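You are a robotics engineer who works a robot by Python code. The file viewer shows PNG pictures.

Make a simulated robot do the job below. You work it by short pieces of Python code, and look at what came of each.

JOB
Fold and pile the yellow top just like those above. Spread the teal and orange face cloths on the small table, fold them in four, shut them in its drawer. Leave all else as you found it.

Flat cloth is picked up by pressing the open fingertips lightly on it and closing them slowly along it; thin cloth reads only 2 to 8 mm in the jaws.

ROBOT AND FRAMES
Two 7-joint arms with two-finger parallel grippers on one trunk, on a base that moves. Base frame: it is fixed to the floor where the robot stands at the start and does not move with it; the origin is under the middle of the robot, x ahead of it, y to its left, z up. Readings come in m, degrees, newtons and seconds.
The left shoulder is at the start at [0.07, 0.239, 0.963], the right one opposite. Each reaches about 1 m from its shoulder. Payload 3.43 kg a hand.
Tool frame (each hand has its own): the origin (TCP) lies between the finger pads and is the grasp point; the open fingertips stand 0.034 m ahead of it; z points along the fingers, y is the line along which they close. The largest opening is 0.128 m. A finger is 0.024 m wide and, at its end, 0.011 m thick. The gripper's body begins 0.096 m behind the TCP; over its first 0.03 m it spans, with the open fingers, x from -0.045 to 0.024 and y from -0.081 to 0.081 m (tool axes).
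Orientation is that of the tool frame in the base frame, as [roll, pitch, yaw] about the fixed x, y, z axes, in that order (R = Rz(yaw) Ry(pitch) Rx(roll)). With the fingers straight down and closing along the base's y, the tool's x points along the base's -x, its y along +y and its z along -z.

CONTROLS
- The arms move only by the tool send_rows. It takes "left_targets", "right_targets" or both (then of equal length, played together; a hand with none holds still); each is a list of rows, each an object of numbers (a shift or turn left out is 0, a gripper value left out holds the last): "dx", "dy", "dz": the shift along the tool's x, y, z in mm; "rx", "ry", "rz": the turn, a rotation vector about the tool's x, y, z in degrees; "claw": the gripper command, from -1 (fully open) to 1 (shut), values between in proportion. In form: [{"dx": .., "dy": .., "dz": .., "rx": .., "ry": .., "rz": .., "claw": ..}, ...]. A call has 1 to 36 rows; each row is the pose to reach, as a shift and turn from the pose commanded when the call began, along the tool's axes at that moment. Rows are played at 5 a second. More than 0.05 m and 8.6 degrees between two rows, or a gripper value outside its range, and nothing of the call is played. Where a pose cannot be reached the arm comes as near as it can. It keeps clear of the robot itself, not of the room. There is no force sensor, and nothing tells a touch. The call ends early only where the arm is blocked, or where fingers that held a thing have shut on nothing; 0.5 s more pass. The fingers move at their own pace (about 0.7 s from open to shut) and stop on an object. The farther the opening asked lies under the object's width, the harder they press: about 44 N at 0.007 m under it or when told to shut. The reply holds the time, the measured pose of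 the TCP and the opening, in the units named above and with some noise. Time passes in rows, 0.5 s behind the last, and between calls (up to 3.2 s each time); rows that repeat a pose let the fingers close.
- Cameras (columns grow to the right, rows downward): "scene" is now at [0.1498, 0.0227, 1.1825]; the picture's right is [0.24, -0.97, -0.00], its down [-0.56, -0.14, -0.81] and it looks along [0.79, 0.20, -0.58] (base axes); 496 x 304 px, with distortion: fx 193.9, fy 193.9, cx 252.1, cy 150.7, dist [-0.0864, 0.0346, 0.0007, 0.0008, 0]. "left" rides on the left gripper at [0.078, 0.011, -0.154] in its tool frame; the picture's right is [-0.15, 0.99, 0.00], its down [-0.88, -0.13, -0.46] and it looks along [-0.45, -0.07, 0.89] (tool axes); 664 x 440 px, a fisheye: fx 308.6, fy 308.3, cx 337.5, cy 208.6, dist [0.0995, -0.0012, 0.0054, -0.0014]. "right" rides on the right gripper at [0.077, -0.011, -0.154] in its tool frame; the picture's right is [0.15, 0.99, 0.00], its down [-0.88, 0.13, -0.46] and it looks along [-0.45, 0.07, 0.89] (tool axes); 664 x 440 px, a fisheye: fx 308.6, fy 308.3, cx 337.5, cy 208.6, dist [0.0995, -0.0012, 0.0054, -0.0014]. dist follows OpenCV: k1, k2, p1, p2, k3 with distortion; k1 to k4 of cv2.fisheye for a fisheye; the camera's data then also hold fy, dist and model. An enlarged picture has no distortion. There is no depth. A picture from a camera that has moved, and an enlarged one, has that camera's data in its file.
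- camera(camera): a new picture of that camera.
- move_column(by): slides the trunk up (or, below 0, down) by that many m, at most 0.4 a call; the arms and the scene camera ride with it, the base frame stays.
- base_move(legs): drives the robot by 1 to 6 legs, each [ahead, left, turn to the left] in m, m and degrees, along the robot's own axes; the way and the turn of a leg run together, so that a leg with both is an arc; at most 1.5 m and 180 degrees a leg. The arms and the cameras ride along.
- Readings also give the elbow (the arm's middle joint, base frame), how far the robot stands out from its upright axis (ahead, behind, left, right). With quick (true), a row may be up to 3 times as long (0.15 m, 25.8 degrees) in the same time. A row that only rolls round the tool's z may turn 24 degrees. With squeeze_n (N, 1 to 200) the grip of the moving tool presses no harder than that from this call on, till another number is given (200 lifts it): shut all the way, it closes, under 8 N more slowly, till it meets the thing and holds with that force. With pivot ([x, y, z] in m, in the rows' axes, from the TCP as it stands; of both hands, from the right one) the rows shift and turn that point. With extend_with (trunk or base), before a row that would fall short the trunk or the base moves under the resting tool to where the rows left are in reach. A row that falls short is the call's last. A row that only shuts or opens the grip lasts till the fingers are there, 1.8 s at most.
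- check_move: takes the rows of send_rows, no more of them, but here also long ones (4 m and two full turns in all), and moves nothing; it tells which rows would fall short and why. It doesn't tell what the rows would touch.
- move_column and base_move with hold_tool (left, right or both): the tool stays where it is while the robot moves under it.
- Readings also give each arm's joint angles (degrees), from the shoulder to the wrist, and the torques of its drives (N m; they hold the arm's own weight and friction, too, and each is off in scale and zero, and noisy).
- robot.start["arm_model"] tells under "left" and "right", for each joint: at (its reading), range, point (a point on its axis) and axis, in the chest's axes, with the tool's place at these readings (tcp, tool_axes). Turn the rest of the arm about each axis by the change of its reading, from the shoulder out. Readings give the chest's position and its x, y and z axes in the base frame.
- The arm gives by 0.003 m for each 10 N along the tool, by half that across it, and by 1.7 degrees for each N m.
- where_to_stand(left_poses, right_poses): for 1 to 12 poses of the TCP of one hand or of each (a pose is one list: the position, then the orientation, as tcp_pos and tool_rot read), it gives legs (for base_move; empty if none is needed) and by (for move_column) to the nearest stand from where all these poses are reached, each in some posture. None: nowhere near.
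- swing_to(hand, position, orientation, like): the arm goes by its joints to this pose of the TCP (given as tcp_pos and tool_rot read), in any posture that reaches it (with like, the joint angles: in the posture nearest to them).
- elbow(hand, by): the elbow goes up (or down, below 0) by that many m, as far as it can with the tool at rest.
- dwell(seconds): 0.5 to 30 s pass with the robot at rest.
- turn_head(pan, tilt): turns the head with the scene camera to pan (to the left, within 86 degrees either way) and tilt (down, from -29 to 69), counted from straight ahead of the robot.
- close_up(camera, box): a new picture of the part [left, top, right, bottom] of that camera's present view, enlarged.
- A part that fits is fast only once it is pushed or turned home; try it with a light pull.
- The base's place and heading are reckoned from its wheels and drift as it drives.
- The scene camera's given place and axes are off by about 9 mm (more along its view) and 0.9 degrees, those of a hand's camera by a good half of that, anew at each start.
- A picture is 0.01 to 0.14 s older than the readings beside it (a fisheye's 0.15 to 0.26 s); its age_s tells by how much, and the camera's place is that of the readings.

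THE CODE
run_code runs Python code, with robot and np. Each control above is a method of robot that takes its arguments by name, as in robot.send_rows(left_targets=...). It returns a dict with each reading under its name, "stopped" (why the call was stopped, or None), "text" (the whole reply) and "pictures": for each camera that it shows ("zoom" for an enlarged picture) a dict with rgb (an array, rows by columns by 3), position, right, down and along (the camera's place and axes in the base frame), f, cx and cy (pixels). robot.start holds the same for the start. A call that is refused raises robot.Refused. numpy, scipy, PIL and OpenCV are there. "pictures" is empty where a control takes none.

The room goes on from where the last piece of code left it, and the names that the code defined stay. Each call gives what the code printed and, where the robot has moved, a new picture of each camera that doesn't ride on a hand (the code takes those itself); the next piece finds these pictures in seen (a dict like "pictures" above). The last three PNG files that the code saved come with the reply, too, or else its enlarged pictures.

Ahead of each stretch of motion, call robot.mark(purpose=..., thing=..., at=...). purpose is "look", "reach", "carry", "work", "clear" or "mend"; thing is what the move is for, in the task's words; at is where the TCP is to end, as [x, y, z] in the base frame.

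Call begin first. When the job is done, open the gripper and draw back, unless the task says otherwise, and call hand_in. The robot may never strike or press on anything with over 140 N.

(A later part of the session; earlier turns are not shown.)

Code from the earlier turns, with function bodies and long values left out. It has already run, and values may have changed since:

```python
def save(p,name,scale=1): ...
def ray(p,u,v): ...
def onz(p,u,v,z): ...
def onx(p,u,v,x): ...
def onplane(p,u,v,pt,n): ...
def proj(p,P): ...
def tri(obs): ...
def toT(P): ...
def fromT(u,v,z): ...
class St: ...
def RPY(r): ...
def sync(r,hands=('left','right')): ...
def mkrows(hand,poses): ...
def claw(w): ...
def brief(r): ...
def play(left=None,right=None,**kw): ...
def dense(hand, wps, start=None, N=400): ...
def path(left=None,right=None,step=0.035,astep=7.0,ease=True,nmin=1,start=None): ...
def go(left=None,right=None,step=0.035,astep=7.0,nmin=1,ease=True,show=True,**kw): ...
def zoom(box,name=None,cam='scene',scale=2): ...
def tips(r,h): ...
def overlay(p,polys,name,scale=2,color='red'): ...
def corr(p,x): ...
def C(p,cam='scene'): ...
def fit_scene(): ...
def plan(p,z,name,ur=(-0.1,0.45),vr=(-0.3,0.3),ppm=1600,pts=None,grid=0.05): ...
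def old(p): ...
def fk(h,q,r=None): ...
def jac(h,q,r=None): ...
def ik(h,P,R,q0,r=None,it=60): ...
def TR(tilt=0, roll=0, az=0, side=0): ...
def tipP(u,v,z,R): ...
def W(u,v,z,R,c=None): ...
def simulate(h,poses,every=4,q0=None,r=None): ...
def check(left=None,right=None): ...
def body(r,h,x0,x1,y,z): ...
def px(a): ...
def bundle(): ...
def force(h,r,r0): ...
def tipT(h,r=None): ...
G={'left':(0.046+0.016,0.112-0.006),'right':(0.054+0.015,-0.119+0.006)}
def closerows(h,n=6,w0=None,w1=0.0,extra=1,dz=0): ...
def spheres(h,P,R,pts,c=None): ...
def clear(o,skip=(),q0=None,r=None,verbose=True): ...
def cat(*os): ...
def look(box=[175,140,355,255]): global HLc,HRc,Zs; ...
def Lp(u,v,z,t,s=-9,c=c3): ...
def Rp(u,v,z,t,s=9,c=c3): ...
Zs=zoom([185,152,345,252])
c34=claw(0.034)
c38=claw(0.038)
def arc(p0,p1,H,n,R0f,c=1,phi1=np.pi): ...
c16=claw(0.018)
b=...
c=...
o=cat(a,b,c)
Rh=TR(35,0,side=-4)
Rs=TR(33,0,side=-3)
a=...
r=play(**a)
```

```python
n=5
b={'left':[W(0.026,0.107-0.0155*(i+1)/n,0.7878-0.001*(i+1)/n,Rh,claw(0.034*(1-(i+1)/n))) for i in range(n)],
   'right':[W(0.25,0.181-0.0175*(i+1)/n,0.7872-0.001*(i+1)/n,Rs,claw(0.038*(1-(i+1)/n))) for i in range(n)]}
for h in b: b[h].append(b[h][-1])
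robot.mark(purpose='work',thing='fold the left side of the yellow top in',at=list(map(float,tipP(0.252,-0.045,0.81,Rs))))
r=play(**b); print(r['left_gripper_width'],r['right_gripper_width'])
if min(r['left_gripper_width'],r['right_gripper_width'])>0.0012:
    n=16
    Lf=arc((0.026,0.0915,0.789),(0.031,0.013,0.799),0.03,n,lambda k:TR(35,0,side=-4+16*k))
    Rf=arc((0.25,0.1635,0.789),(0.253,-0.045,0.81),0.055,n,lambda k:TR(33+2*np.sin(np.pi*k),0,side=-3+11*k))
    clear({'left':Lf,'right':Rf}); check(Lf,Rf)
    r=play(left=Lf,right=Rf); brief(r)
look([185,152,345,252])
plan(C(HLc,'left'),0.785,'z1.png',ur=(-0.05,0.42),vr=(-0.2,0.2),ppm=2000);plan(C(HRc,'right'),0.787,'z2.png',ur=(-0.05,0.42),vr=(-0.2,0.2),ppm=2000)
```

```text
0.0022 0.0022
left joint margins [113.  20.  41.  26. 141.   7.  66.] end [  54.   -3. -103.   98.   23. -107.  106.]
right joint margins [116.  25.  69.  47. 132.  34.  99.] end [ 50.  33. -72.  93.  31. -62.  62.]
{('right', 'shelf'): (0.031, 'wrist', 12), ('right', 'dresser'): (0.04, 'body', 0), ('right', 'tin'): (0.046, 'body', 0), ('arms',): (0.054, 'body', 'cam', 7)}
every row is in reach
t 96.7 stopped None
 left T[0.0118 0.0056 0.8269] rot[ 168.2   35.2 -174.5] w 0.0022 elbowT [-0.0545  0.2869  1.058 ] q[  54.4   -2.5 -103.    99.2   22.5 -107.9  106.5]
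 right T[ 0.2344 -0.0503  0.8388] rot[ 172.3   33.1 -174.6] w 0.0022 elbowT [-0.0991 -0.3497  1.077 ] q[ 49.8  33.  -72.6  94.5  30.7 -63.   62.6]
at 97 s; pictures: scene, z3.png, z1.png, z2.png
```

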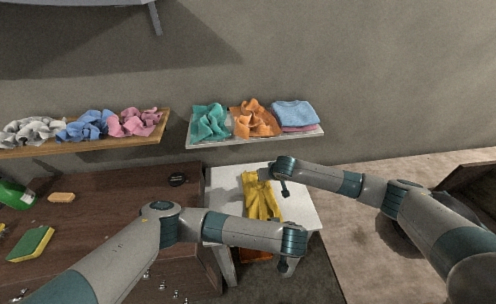

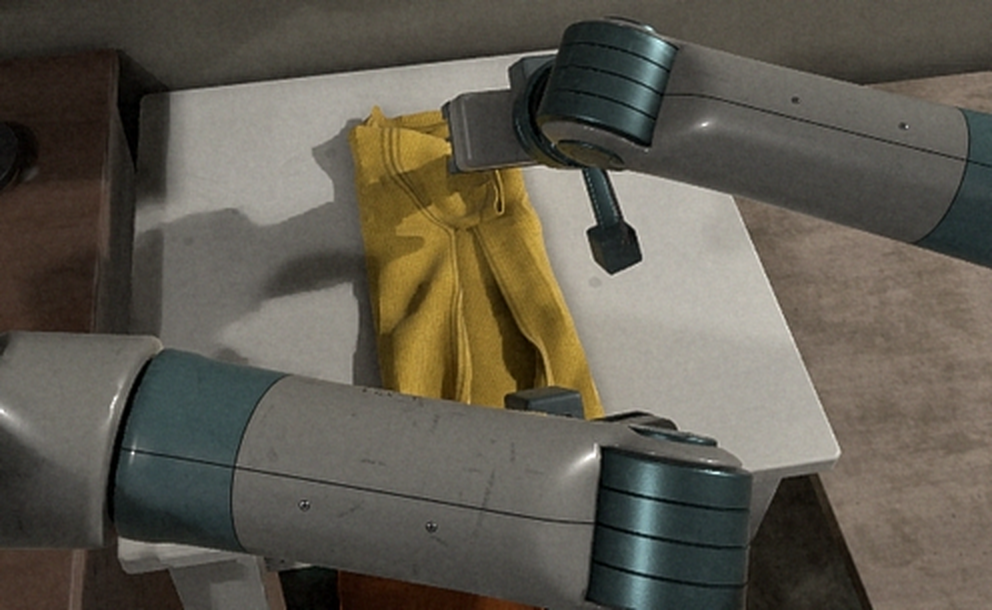

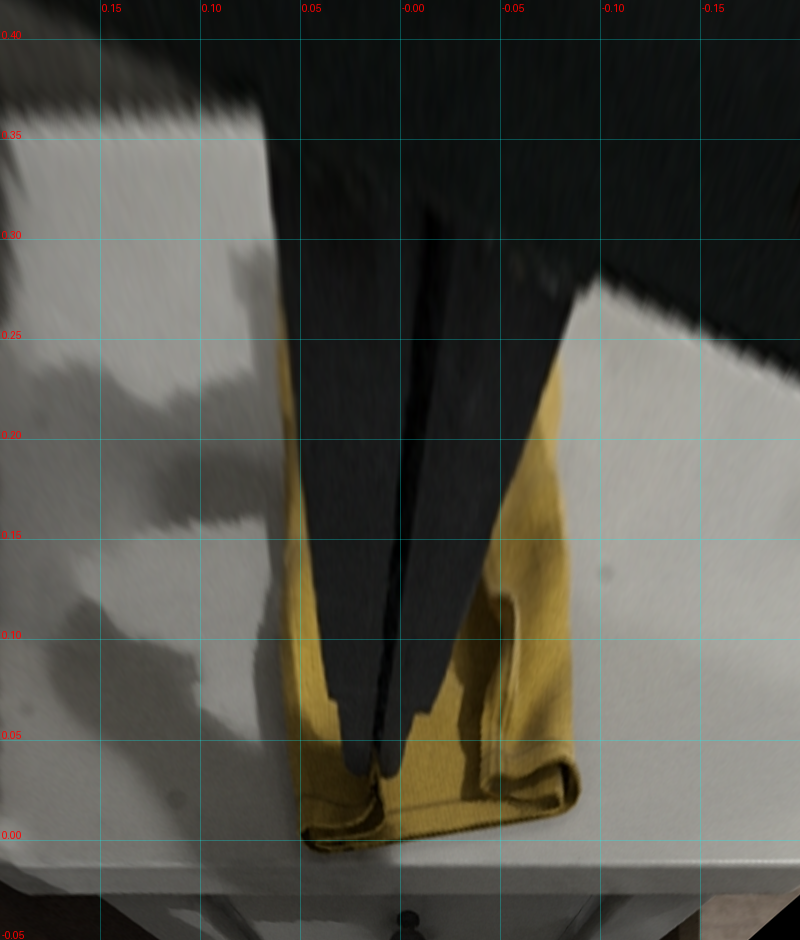

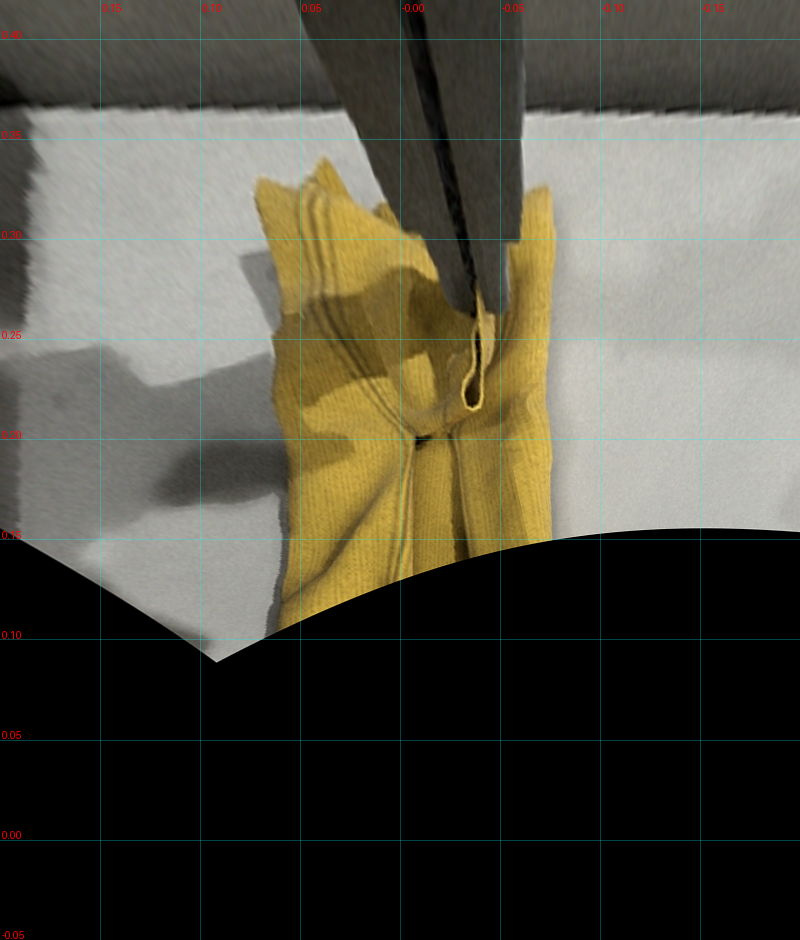

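```python
b={'left':[W(0.031,0.011,0.799,TR(35,0,side=9),c16),W(0.031,0.006,0.80,TR(35,0,side=6),c16)],'right':[W(0.253,-0.047,0.809,TR(33,0,side=7),c16),W(0.253,-0.052,0.809,TR(33,0,side=6),c16)]}
c=path([W(0.031,-0.014,0.80,TR(35,0,side=0),c16),W(0.031,-0.024,0.818,TR(35,0,side=-2),c16)],[W(0.253,-0.082,0.808,TR(33,0,side=2),c16),W(0.253,-0.104,0.822,TR(33,0,side=3),c16)],step=0.011,start={h:b[h][-1] for h in b})
c36=claw(0.038)
Rl=TR(9,90,side=-8);Rr=TR(9,-90,side=8)
d=path([W(0.02,0.015,0.85,TR(24,45,side=-10),c36),W(0.012,0.03,0.825,Rl,c36)],[W(0.14,-0.11,0.86,TR(24,-45,side=10),c36),W(0.026,-0.062,0.825,Rr,c36)],step=0.03,astep=7.5,start={h:c[h][-1] for h in c})
o=cat(b,c,d); clear(o); check([c['left'][-1],d['left'][len(d['left'])//2],d['left'][-1]],[c['right'][-1],d['right'][len(d['left'])//2],d['right'][-1]])
```

```text
left joint margins [ 88.  22.  29.  28. 105.  10.  66.] end [  82.    8. -118.  109.   59.  -61.   21.]
right joint margins [106.  56.  51.  23. 111.  45. 109.] end [ 64.  44. -96. 121.  53. -70.  -8.]
{('right', 'shelf'): (0.033, 'wrist', 8), ('arms',): (0.027, 'body', 'body', 22)}
every row is in reach
at 97 s; pictures: scene
```

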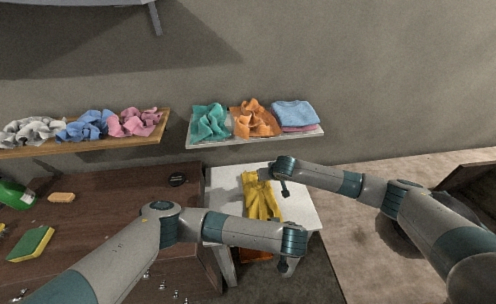

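```python
Rl=TR(9,90,side=-10);Rr=TR(9,-90,side=10)
d=path([W(0.02,0.015,0.85,TR(24,45,side=-11),c36),W(0.012,0.03,0.825,Rl,c36)],[W(0.14,-0.11,0.86,TR(24,-45,side=11),c36),W(0.026,-0.062,0.825,Rr,c36)],step=0.03,astep=7.5,start={h:c[h][-1] for h in c})
robot.mark(purpose='work',thing='lay the left flap of the yellow top down',at=list(map(float,c['right'][-1][0])))
r=play(**cat(b,c))
robot.mark(purpose='reach',thing='the hem of the yellow top',at=list(map(float,tipP(0.012,0.03,0.786,Rl))))
r=play(**d); brief(r); r0=r
look([185,152,345,252])
plan(C(HLc,'left'),0.786,'z1.png',ur=(-0.05,0.42),vr=(-0.2,0.2),ppm=2000);plan(C(HRc,'right'),0.786,'z2.png',ur=(-0.05,0.42),vr=(-0.2,0.2),ppm=2000)
```

```text
t 102.4 stopped None
 left T[0.0067 0.0359 0.8583] rot[170.8  10.   94. ] w 0.0381 elbowT [0.0244 0.3759 1.24  ] q[  82.2    8.9 -118.6  110.1   57.3  -59.    22.7]
 right T[ 0.0202 -0.069   0.8583] rot[-170.8    9.9  -83.1] w 0.0384 elbowT [-0.1034 -0.4266  1.17  ] q[ 64.2  45.8 -96.5 121.9  53.1 -67.8  -8.1]
at 102 s; pictures: scene, z3.png, z1.png, z2.png
```

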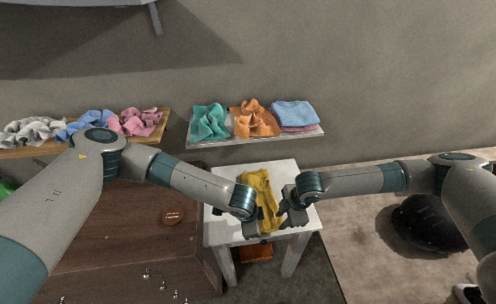

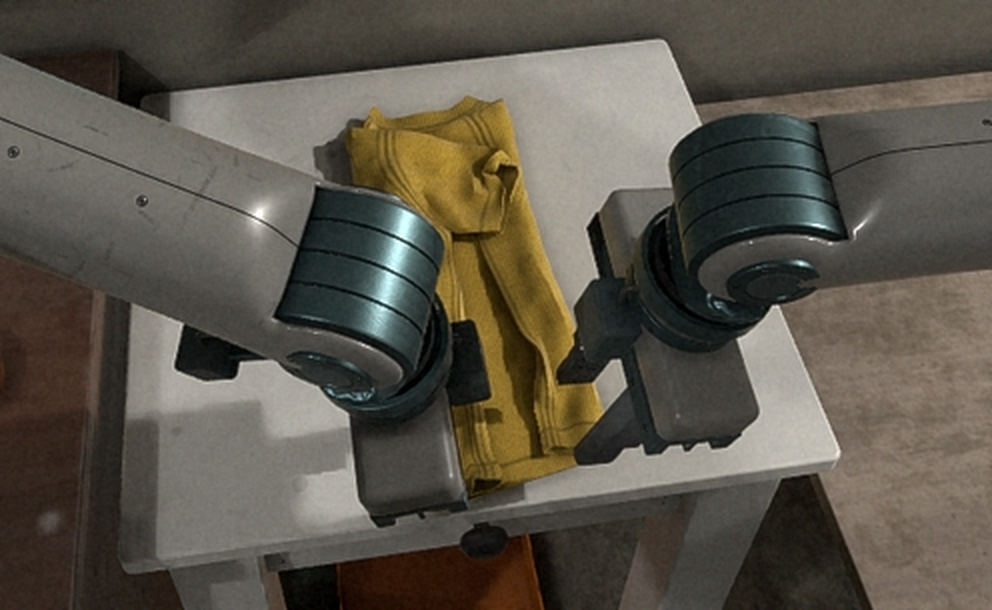

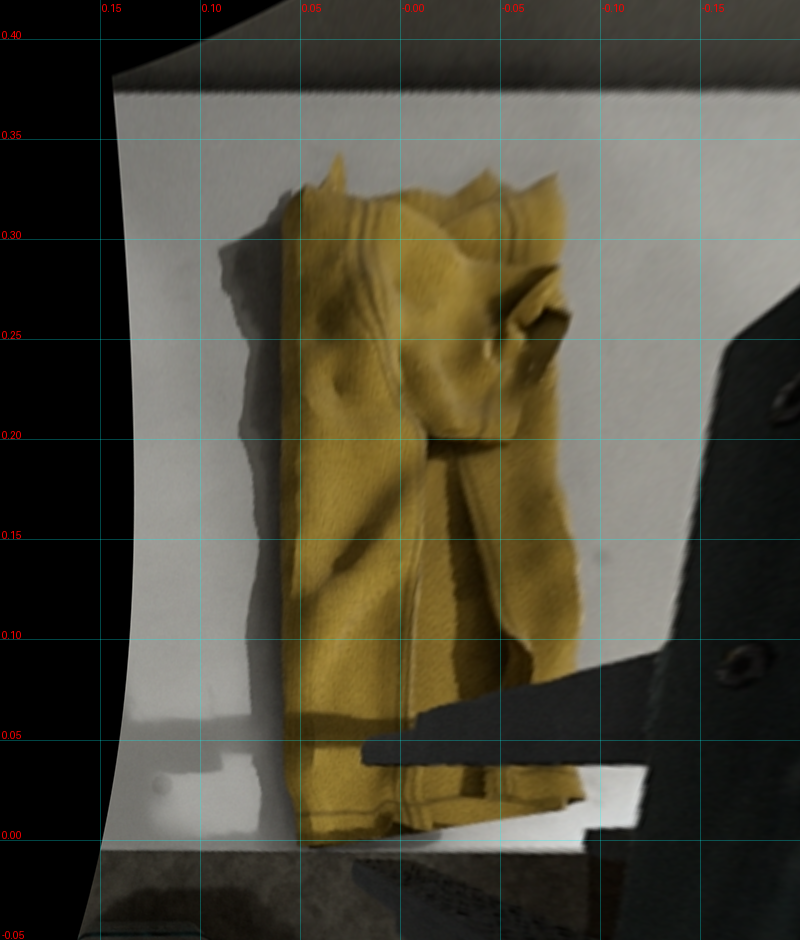

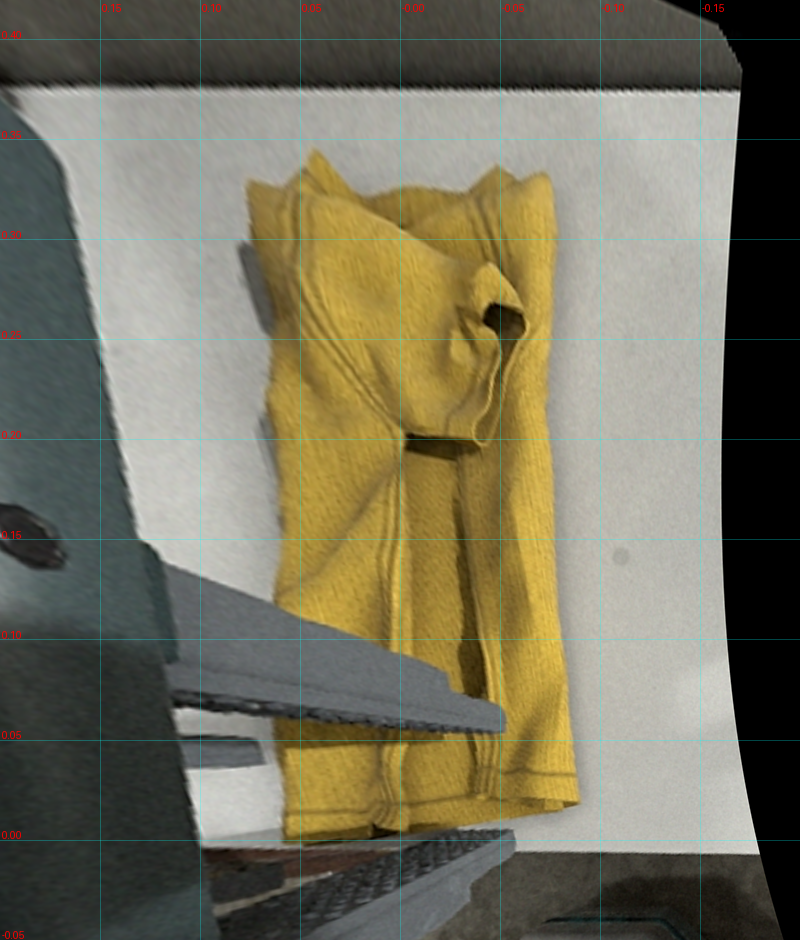

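```python
Rl=TR(6,90,side=-9);Rr=TR(6,-90,side=9)
a=path([W(0.012,0.029,0.80,Rl,c36),W(0.012,0.029,0.7862,Rl,c36)],[W(0.026,-0.064,0.80,Rr,c36),W(0.026,-0.064,0.7857,Rr,c36)],step=0.013)
n=6
b={'left':[W(0.012+0.016*(i+1)/n,0.029,0.7862-0.002*(i+1)/n,Rl,claw(0.038*(1-(i+1)/n))) for i in range(n)],
   'right':[W(0.026+0.016*(i+1)/n,-0.064,0.7857-0.0015*(i+1)/n,Rr,claw(0.038*(1-(i+1)/n))) for i in range(n)]}
for h in b: b[h].append(b[h][-1])
o=cat(a,b); clear(o)
r=play(**o); brief(r)
for h in G: print(h,tipT(h),force(h,r,r0))
zoom([240,110,460,256],'z1.png','left',1); zoom([230,110,450,256],'z2.png','right',1); zoom([225,195,305,250],'z3.png')
```

```text
left joint margins [ 88.  30.  27.  36. 101.  57. 151.] end [  79.    7. -120.  101.   63.  -54.   15.]
right joint margins [106.  66.  49.  24. 107.  48. 158.] end [ 63.  43. -98. 112.  57. -64. -14.]
{('arms',): (0.033, 'body', 'body', 2)}
t 105.1 stopped None
 left T[0.0237 0.0338 0.8193] rot[174.    8.8  94.5] w 0.0062 elbowT [0.0204 0.3662 1.217 ] q[  79.1    7.6 -119.5  101.3   62.2  -55.4   15. ]
 right T[ 0.0375 -0.0699  0.819 ] rot[-173.9    9.   -83.6] w 0.0031 elbowT [-0.0969 -0.4102  1.154 ] q[ 62.4  43.  -97.1 113.2  56.3 -65.1 -13.2]
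left [0.0271 0.0285 0.7859] [-1.2578  0.1661  2.7375]
right [ 0.041  -0.0646  0.7856] [-0.9065  0.3575  1.5104]
at 105 s; pictures: scene, z1.png, z2.png, z3.png
```

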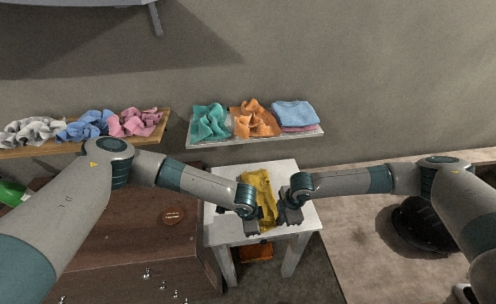

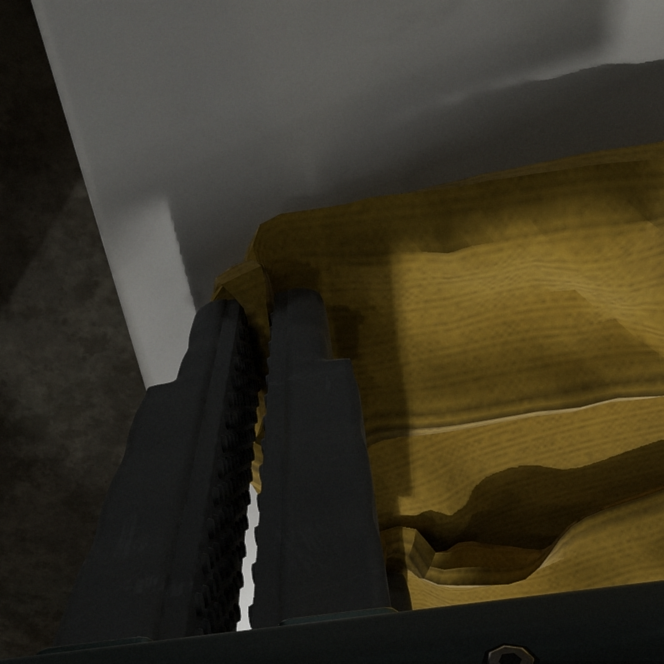

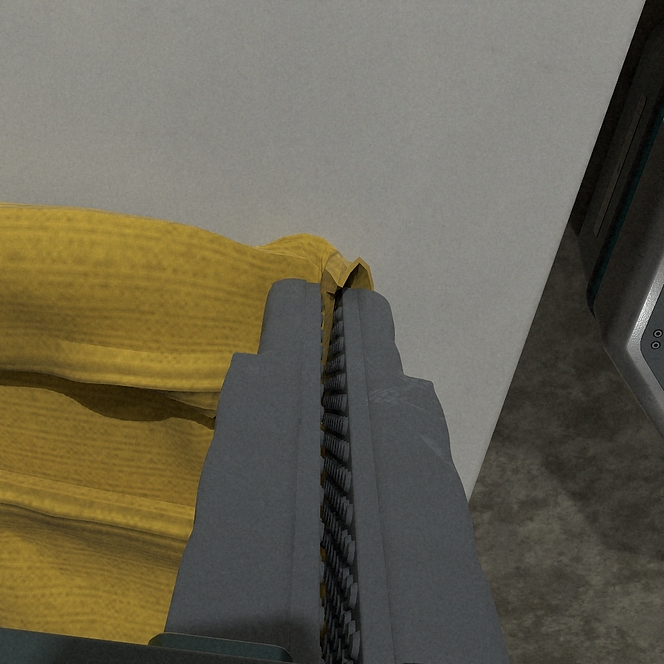

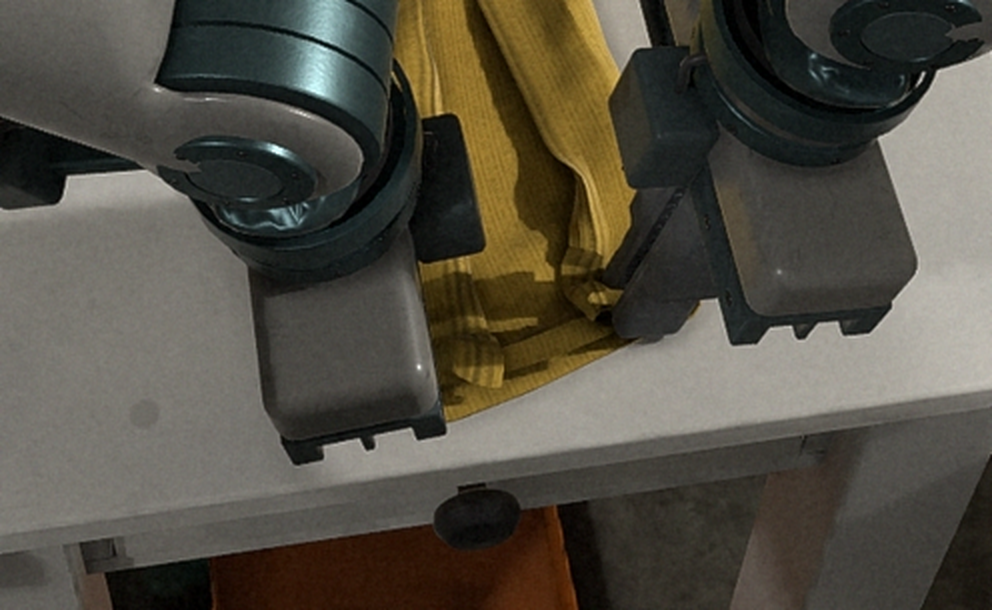

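```python
n=18
Lf=arc((0.028,0.029,0.786),(0.292,0.036,0.822),0.095,n,lambda k:TR(6+34*min(1,k*1.25),90,side=-9))
Rf=arc((0.042,-0.064,0.786),(0.297,-0.054,0.822),0.09,n,lambda k:TR(6+34*min(1,k*1.25),-90,side=9))
clear({'left':Lf,'right':Rf}); check(Lf,Rf)
robot.mark(purpose='work',thing='fold the yellow top in half',at=list(map(float,Rf[-1][0])))
r=play(left=Lf[:8],right=Rf[:8]); brief(r)
look([205,155,325,240])
```

```text
left joint margins [ 81.  27.  25.  39. 100.  55. 151.] end [  79.    4. -122.   76.   34.  -48.   16.]
right joint margins [100.  57.  50.  27. 106.  47. 158.] end [ 63.  34. -93.  89.  28. -48. -13.]
{('left', 'shelf'): (0.006, 'body', 11), ('right', 'shelf'): (0.006, 'body', 10), ('arms',): (0.029, 'body', 'body', 14)}
every row is in reach
t 107.7 stopped None
 left T[0.1199 0.0364 0.9246] rot[156.7   8.3  92. ] w 0.0045 elbowT [0.0303 0.3753 1.296 ] q[  89.8    8.9 -117.5  104.8   54.2  -60.    19. ]
 right T[ 0.1302 -0.066   0.9196] rot[-156.8    8.2  -81.2] w 0.0031 elbowT [-0.0791 -0.4139  1.198 ] q[ 70.2  43.6 -93.3 116.5  48.  -67.8 -10.6]
at 108 s; pictures: scene, z3.png, z1.png, z2.png
```

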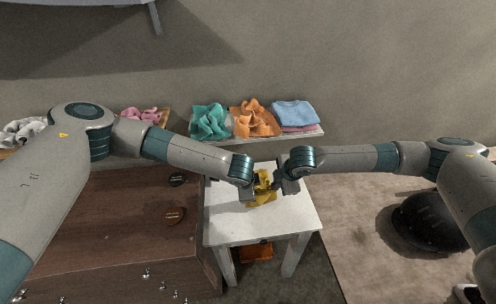

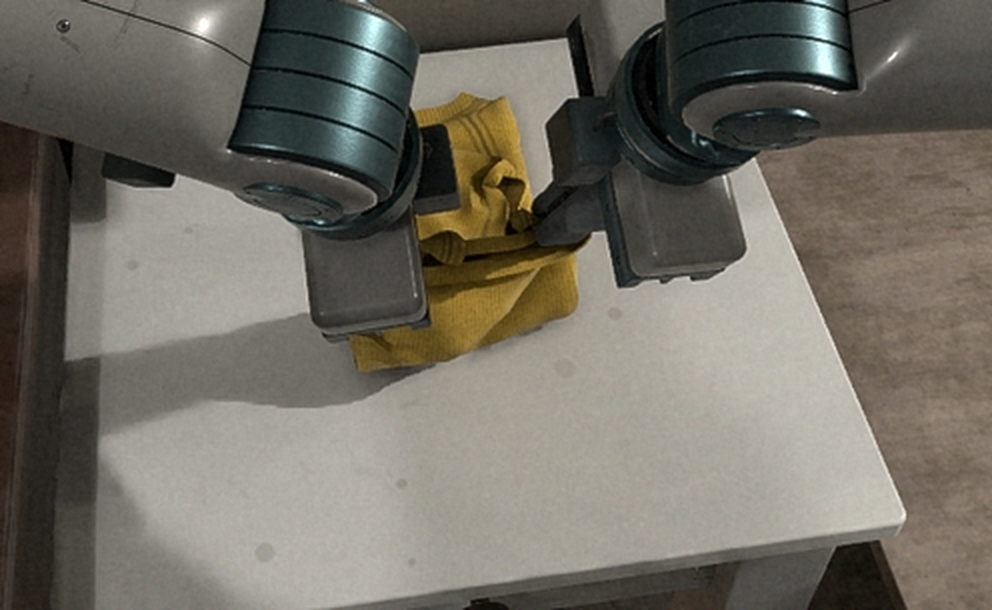

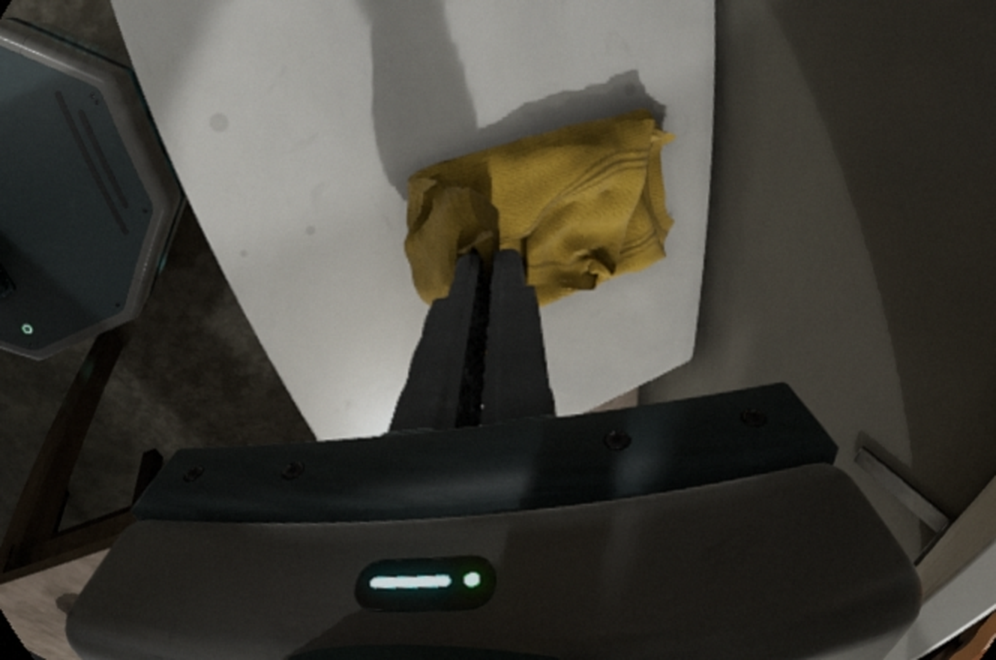

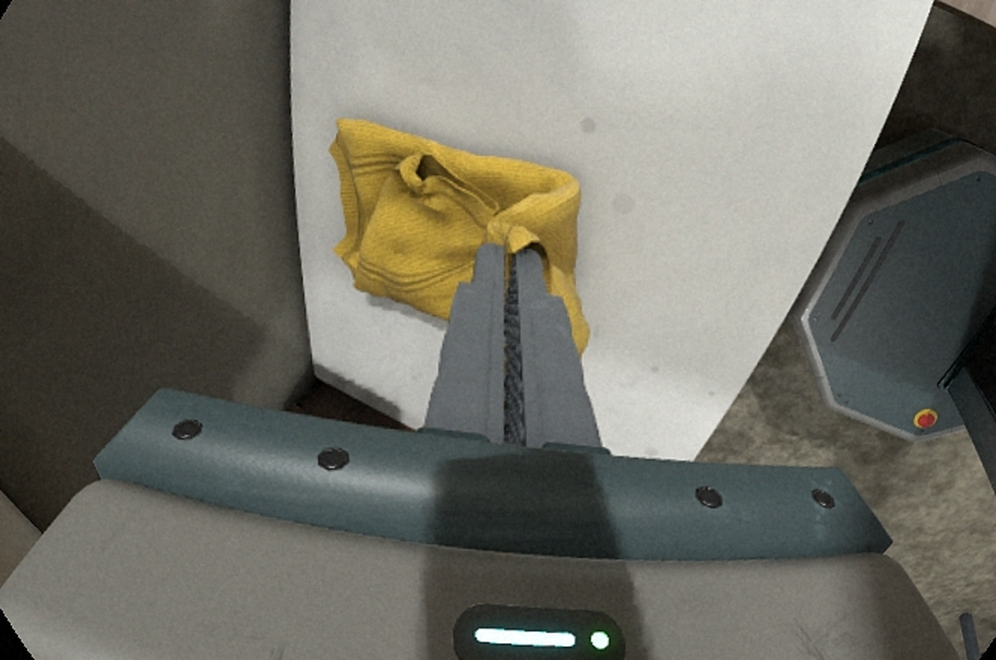

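```python
Lw=[W(0.19,0.033,0.882,TR(39,90,side=-9),1),W(0.25,0.035,0.853,TR(45,90,side=-9),1),W(0.292,0.036,0.824,TR(44,90,side=-9),1)]
Rw=[W(0.197,-0.058,0.879,TR(39,-90,side=9),1),W(0.256,-0.056,0.852,TR(45,-90,side=9),1),W(0.298,-0.055,0.824,TR(44,-90,side=9),1)]
o=path(Lw,Rw,step=0.02,astep=6); clear(o); check(Lw,Rw)
r=play(**o); brief(r)
look([205,155,325,240])
plan(C(Zs),0.79,'z3.png',ur=(0.1,0.42),vr=(-0.2,0.2),ppm=2200)
```

```text
left joint margins [ 81.  27.  23.  40. 113.  52. 145.] end [  79.    4. -124.   78.   28.  -50.   22.]
right joint margins [101.  58.  53.  28. 120.  49. 162.] end [ 62.  35. -94.  91.  20. -48.  -8.]
{('left', 'shelf'): (0.041, 'body', 4), ('right', 'shelf'): (0.039, 'body', 4), ('arms',): (0.03, 'body', 'body', 3)}
every row is in reach
t 110.5 stopped None
 left T[0.2685 0.0408 0.8486] rot[135.4   6.4  89.3] w 0.0045 elbowT [0.0202 0.3431 1.213 ] q[  79.     4.4 -122.8   79.5   26.7  -51.1   22.5]
 right T[ 0.2746 -0.0608  0.848 ] rot[-135.5    6.4  -78.5] w 0.0028 elbowT [-0.066  -0.3609  1.138 ] q[ 62.1  34.9 -93.9  91.8  19.7 -48.8  -7.3]
at 111 s; pictures: scene, z1.png, z2.png, z3.png
```

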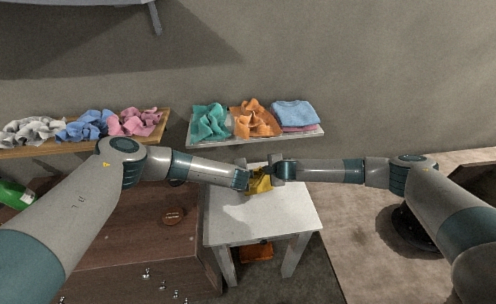

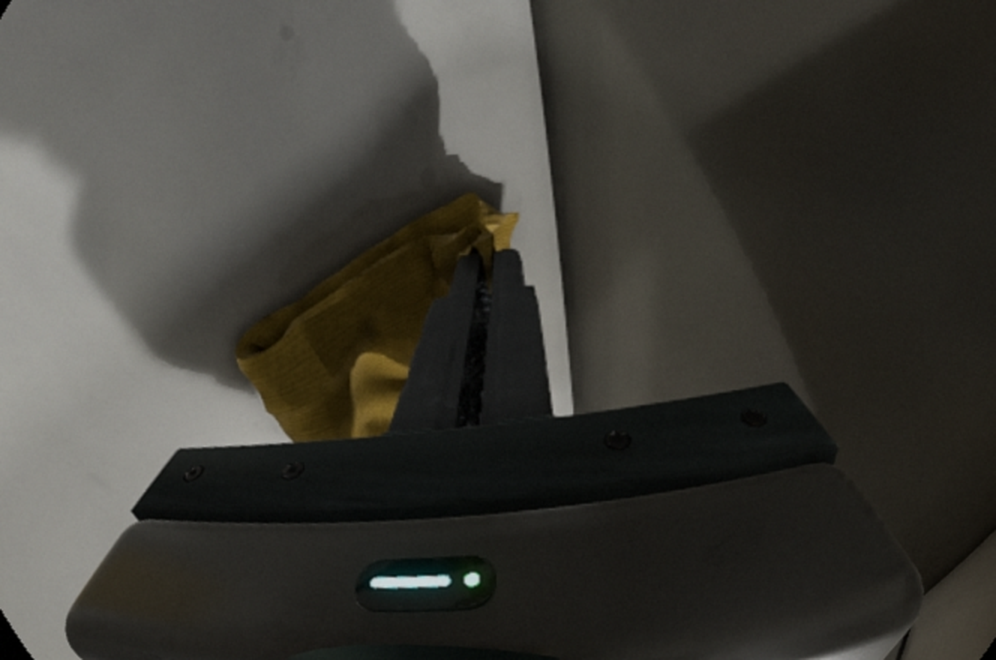

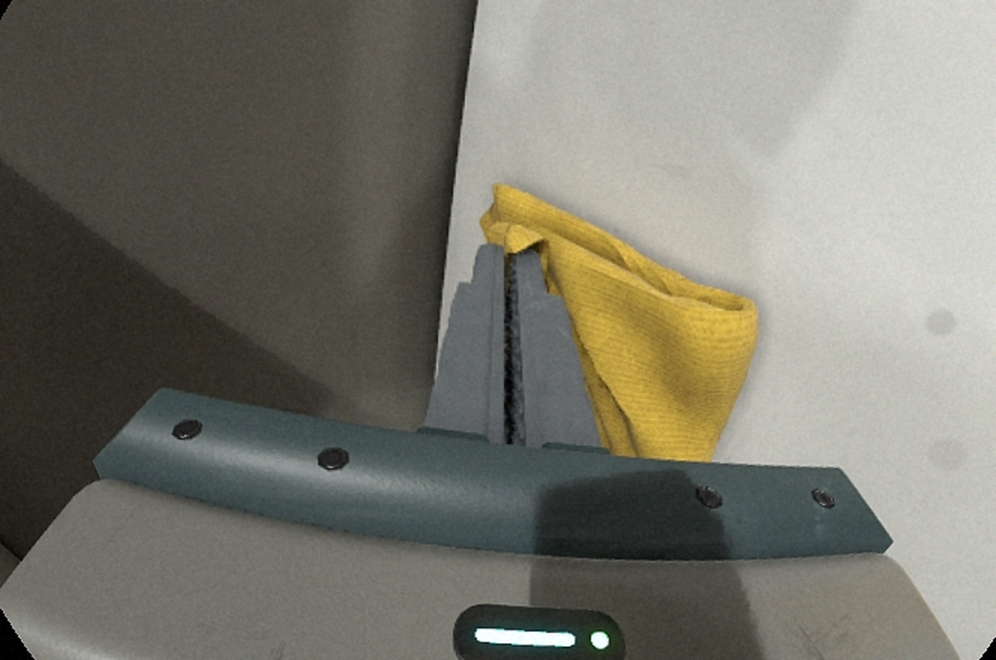

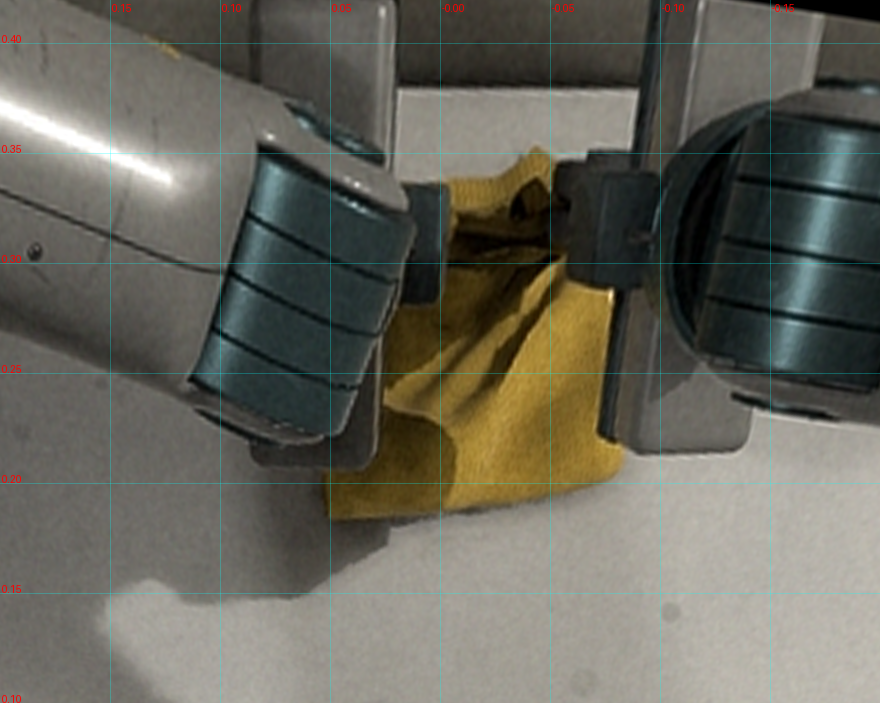

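```python
Rl=TR(40,90,side=-9);Rr=TR(40,-90,side=9)
a=path([W(0.288,0.036,0.813,Rl,1)],[W(0.282,-0.057,0.812,Rr,1)],step=0.007,ease=False)
c2=claw(0.022)
b={'left':[W(0.291,0.036,0.816,Rl,c2),W(0.296,0.036,0.819,Rl,c2)],'right':[W(0.285,-0.057,0.815,Rr,c2),W(0.29,-0.057,0.818,Rr,c2)]}
c=path([W(0.34,0.038,0.817,TR(44,90,side=-9),c2),W(0.352,0.045,0.832,TR(49,90,side=-9),c2)],[W(0.337,-0.058,0.816,TR(44,-90,side=9),c2),W(0.352,-0.064,0.832,TR(49,-90,side=9),c2)],step=0.012,start={h:b[h][-1] for h in b})
o=cat(a,b,c); clear(o)
r=play(**o); brief(r)
look([205,155,325,240])
plan(C(Zs),0.795,'z3.png',ur=(0.1,0.42),vr=(-0.2,0.2),ppm=2200)
```

```text
left joint margins [ 90.  25.  24.  65. 129.  66. 151.] end [  78.    3. -123.   68.   24.  -44.   20.]
right joint margins [106.  55.  52.  53. 137.  67. 161.] end [ 62.  32. -93.  82.  17. -42.  -9.]
{('left', 'shelf'): (0.016, 'fore', 8), ('left', 'wall'): (0.056, 'finger', 11), ('right', 'shelf'): (0.025, 'wrist', 8), ('right', 'wall'): (0.056, 'finger', 11), ('arms',): (0.031, 'body', 'body', 6)}
t 113.6 stopped None
 left T[0.3273 0.0493 0.8544] rot[130.6   6.   88.7] w 0.0224 elbowT [0.0183 0.3332 1.204 ] q[  77.7    3.1 -122.4   69.    23.6  -45.    20.7]
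 right T[ 0.3267 -0.0702  0.8536] rot[-130.8    5.7  -77.8] w 0.0221 elbowT [-0.0594 -0.3444  1.133 ] q[ 61.8  32.5 -91.8  82.8  16.8 -42.6  -9.2]
at 114 s; pictures: scene, z1.png, z2.png, z3.png
```

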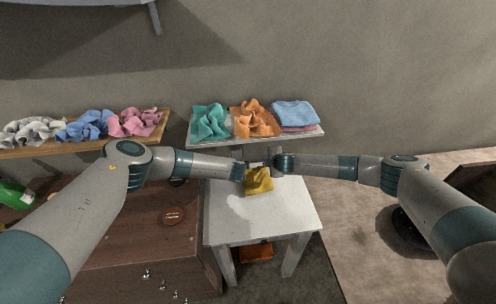

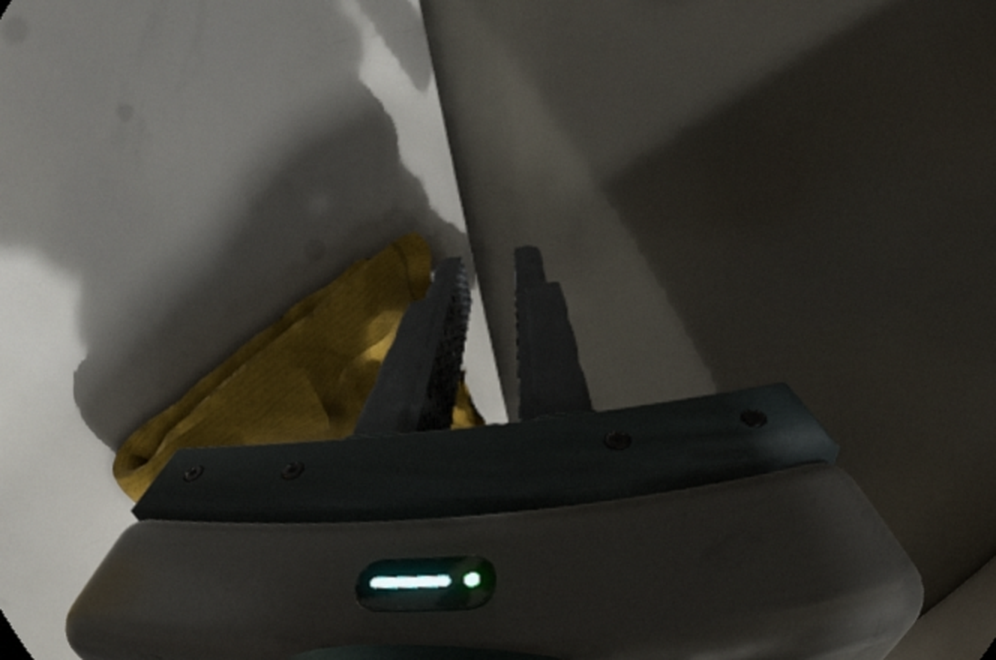

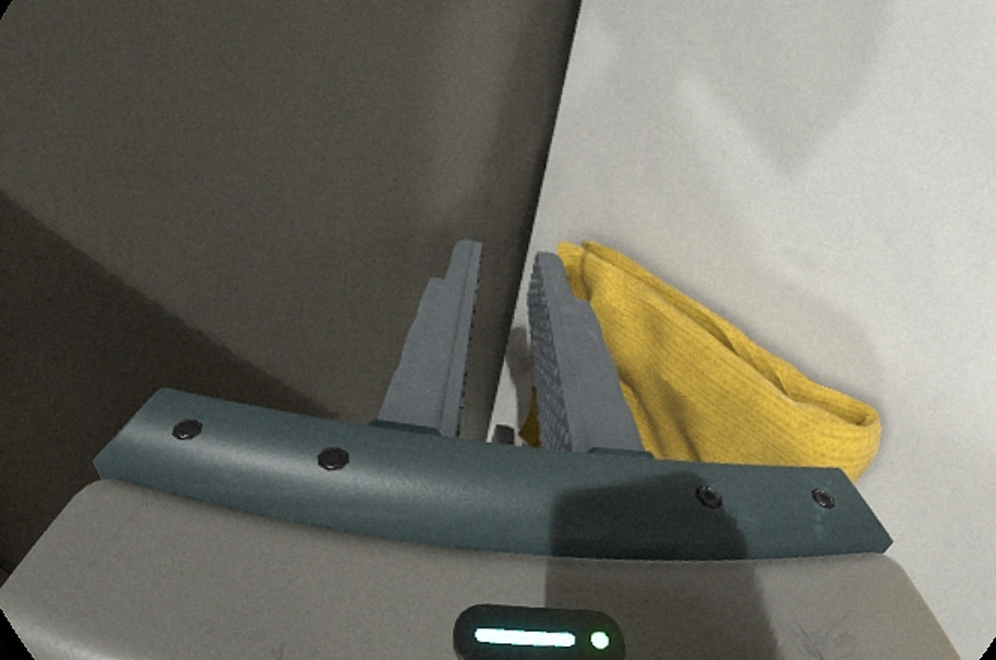

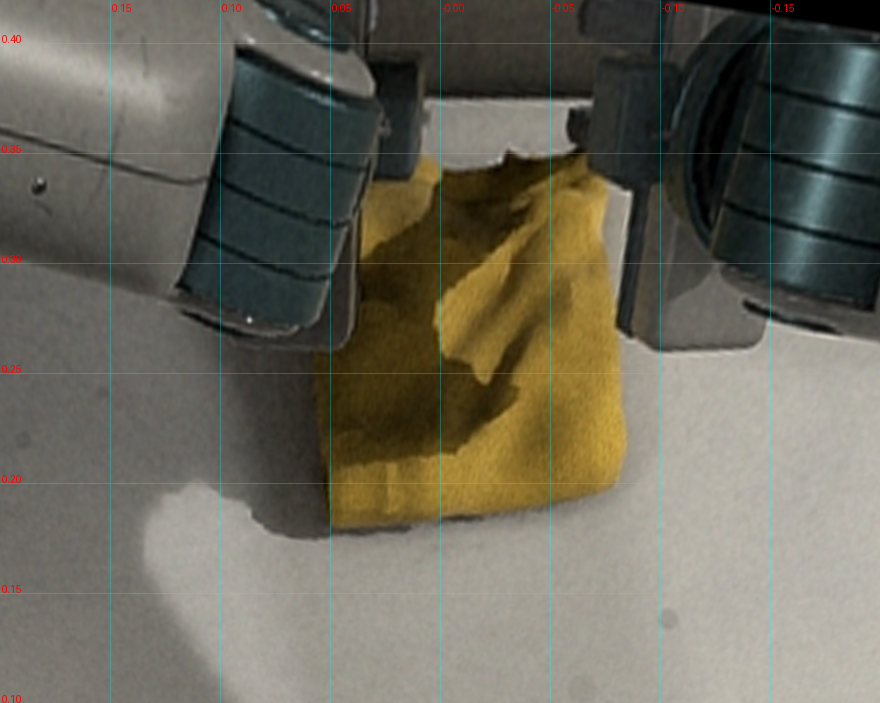

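```python
c55=claw(0.055)
Rgq=TR(38,-90,az=6)
Lw=[W(0.31,0.07,0.852,TR(50,90,side=-9),c2),W(0.17,0.14,0.88,TR(42,90,side=-9),c2),W(0.05,0.2,0.96,TR(35,90,side=-9),c2)]
Rw=[W(0.32,-0.062,0.852,TR(50,-90,side=8),c2),W(0.25,-0.04,0.86,TR(45,-90,az=3,side=4),c55),W(0.20,-0.017,0.835,Rgq,c55)]
o1=path(Lw,Rw,step=0.03); clear(o1); check(Lw,Rw)
car=[W(0.215,-0.016,0.79,Rgq,1),W(0.14,-0.02,0.89,TR(28,-90,az=4),1),W(0.07,-0.04,0.98,TR(12,-85),1),W(0.05,-0.08,1.1,TR(5,-30),1),W(0.06,-0.12,1.22,TR(5,30),1),W(0.12,-0.15,1.30,TR(12,90),1),W(0.35,-0.16,1.30,TR(30,90),1),W(0.31,-0.16,1.22,TR(42,90),1),W(0.24,-0.16,1.155,TR(55,90),1)]
o2=path(None,car,start={'right':o1['right'][-1]}); _=simulate('right',o1['right']+o2['right'],5)
check(None,Rw+car)
```

```text
left joint margins [ 76.  28.  22.   4. 135.  39. 141.] end [  94.   31. -124.  140.   29.  -76.   31.]
right joint margins [108.  56.  53.  37. 142.  45. 164.] end [ 61.  33. -94. 107.  22. -70.  -7.]
{('left', 'shelf'): (0.025, 'fore', 0), ('right', 'shelf'): (0.027, 'wrist', 0), ('arms',): (0.054, 'body', 'body', 0)}
every row is in reach
right 0 [ 62.  33. -91.  85.  16. -44.  -8.] err 0.000 wrist [ 0.14 -0.1   1.01] elbow [-0.06 -0.35  1.13]
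right 5 [ 62.  36. -92. 101.  16. -58.  -6.] err 0.000 wrist [ 0.08 -0.08  1.04] elbow [-0.07 -0.37  1.14]
right 10 [ 62.  35. -94. 107.  20. -68.  -7.] err 0.000 wrist [ 0.04 -0.05  1.05] elbow [-0.06 -0.36  1.14]
right 15 [ 59.  31. -95.  99.  20. -65.  -7.] err 0.000 wrist [ 0.05 -0.03  1.  ] elbow [-0.06 -0.33  1.11]
right 20 [ 70.  36. -88. 122.  50. -88.  -4.] err 0.000 wrist [ 0.01 -0.03  1.18] elbow [-0.04 -0.36  1.19]
right 25 [  77.   38.  -77.  125.   75. -100.   19.] err 0.000 wrist [ 0.02 -0.05  1.3 ] elbow [-0.04 -0.38  1.24]
right 30 [  81.   40.  -70.  124.   87. -105.   49.] err 0.000 wrist [ 0.03 -0.08  1.36] elbow [-0.04 -0.4   1.27]
right 35 [  88.   42.  -66.  121.   96. -109.   80.] err 0.000 wrist [ 0.03 -0.1   1.43] elbow [-0.05 -0.41  1.31]
right 40 [  94.   43.  -65.  116.  101. -112.  109.] err 0.000 wrist [ 0.04 -0.12  1.5 ] elbow [-0.06 -0.41  1.35]
right 45 [ 101.   44.  -65.  111.  101. -113.  136.] err 0.000 wrist [ 0.04 -0.15  1.55] elbow [-0.07 -0.42  1.39]
right 50 [ 102.   42.  -67.  102.   91. -110.  149.] err 0.000 wrist [ 0.09 -0.15  1.56] elbow [-0.06 -0.41  1.4 ]
right 55 [100.  33. -71.  76.  72. -93. 130.] err 0.000 wrist [ 0.22 -0.16  1.53] elbow [-0.02 -0.35  1.39]
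right 60 [ 83.  51. -75. 119.  44. -80. 157.] err 0.000 wrist [ 0.06 -0.16  1.35] elbow [-0.09 -0.45  1.28]
right 62 [ 79.  54. -76. 127.  35. -80. 163.] err 0.000 wrist [ 0.02 -0.16  1.31] elbow [-0.11 -0.47  1.27]
right hand would fall short: row 9, 10, 11, 12 (row 9: joint 6, 7 at its end (1 is at the shoulder); short by 0.012 m and 34.0 degrees; another posture of the arm reaches the last pose; with extend_with the robot looks for a place from which the rows are in reach)
at 114 s; pictures: scene
```

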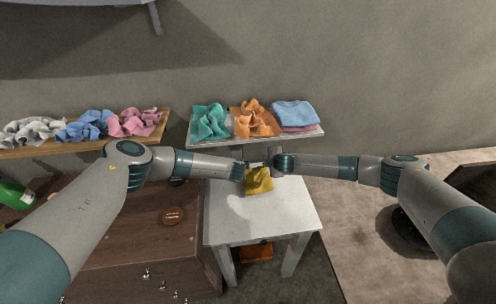

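```python
Lw=[W(0.31,0.07,0.852,TR(50,90,side=-9),c2),W(0.19,0.14,0.88,TR(42,90,side=-9),c2),W(0.09,0.2,0.94,TR(28,90,side=-9),c2)]
o1=path(Lw,Rw,step=0.03); clear(o1)
robot.mark(purpose='reach',thing='the folded yellow top',at=list(map(float,tipP(0.2,-0.017,0.80,Rgq))))
r=play(**o1); brief(r); r0=r
look([225,160,305,212]); save(Zs,'z1.png',2)
plan(C(HRc,'right'),0.79,'z3.png',ur=(0.1,0.42),vr=(-0.2,0.2),ppm=2200)
```

```text
left joint margins [ 73.  28.  22.  15. 123.  52. 145.] end [  97.   31. -125.  129.   41.  -62.   23.]
right joint margins [108.  56.  52.  37. 142.  45. 164.] end [ 61.  33. -95. 107.  22. -70.  -7.]
{('left', 'shelf'): (0.025, 'fore', 0), ('right', 'shelf'): (0.027, 'wrist', 0), ('arms',): (0.054, 'body', 'body', 0)}
t 117.2 stopped None
 left T[0.0747 0.2062 0.9703] rot[151.7   8.   91.1] w 0.0224 elbowT [-0.0197  0.5358  1.346 ] q[  97.7   31.1 -125.7  129.6   40.2  -61.4   24.2]
 right T[ 0.1792 -0.0191  0.8618] rot[-142.2    0.   -78.7] w 0.0554 elbowT [-0.0628 -0.3481  1.132 ] q[ 61.5  33.1 -94.5 107.2  22.1 -70.5  -6.7]
at 117 s; pictures: scene, z2.png, z1.png, z3.png
```

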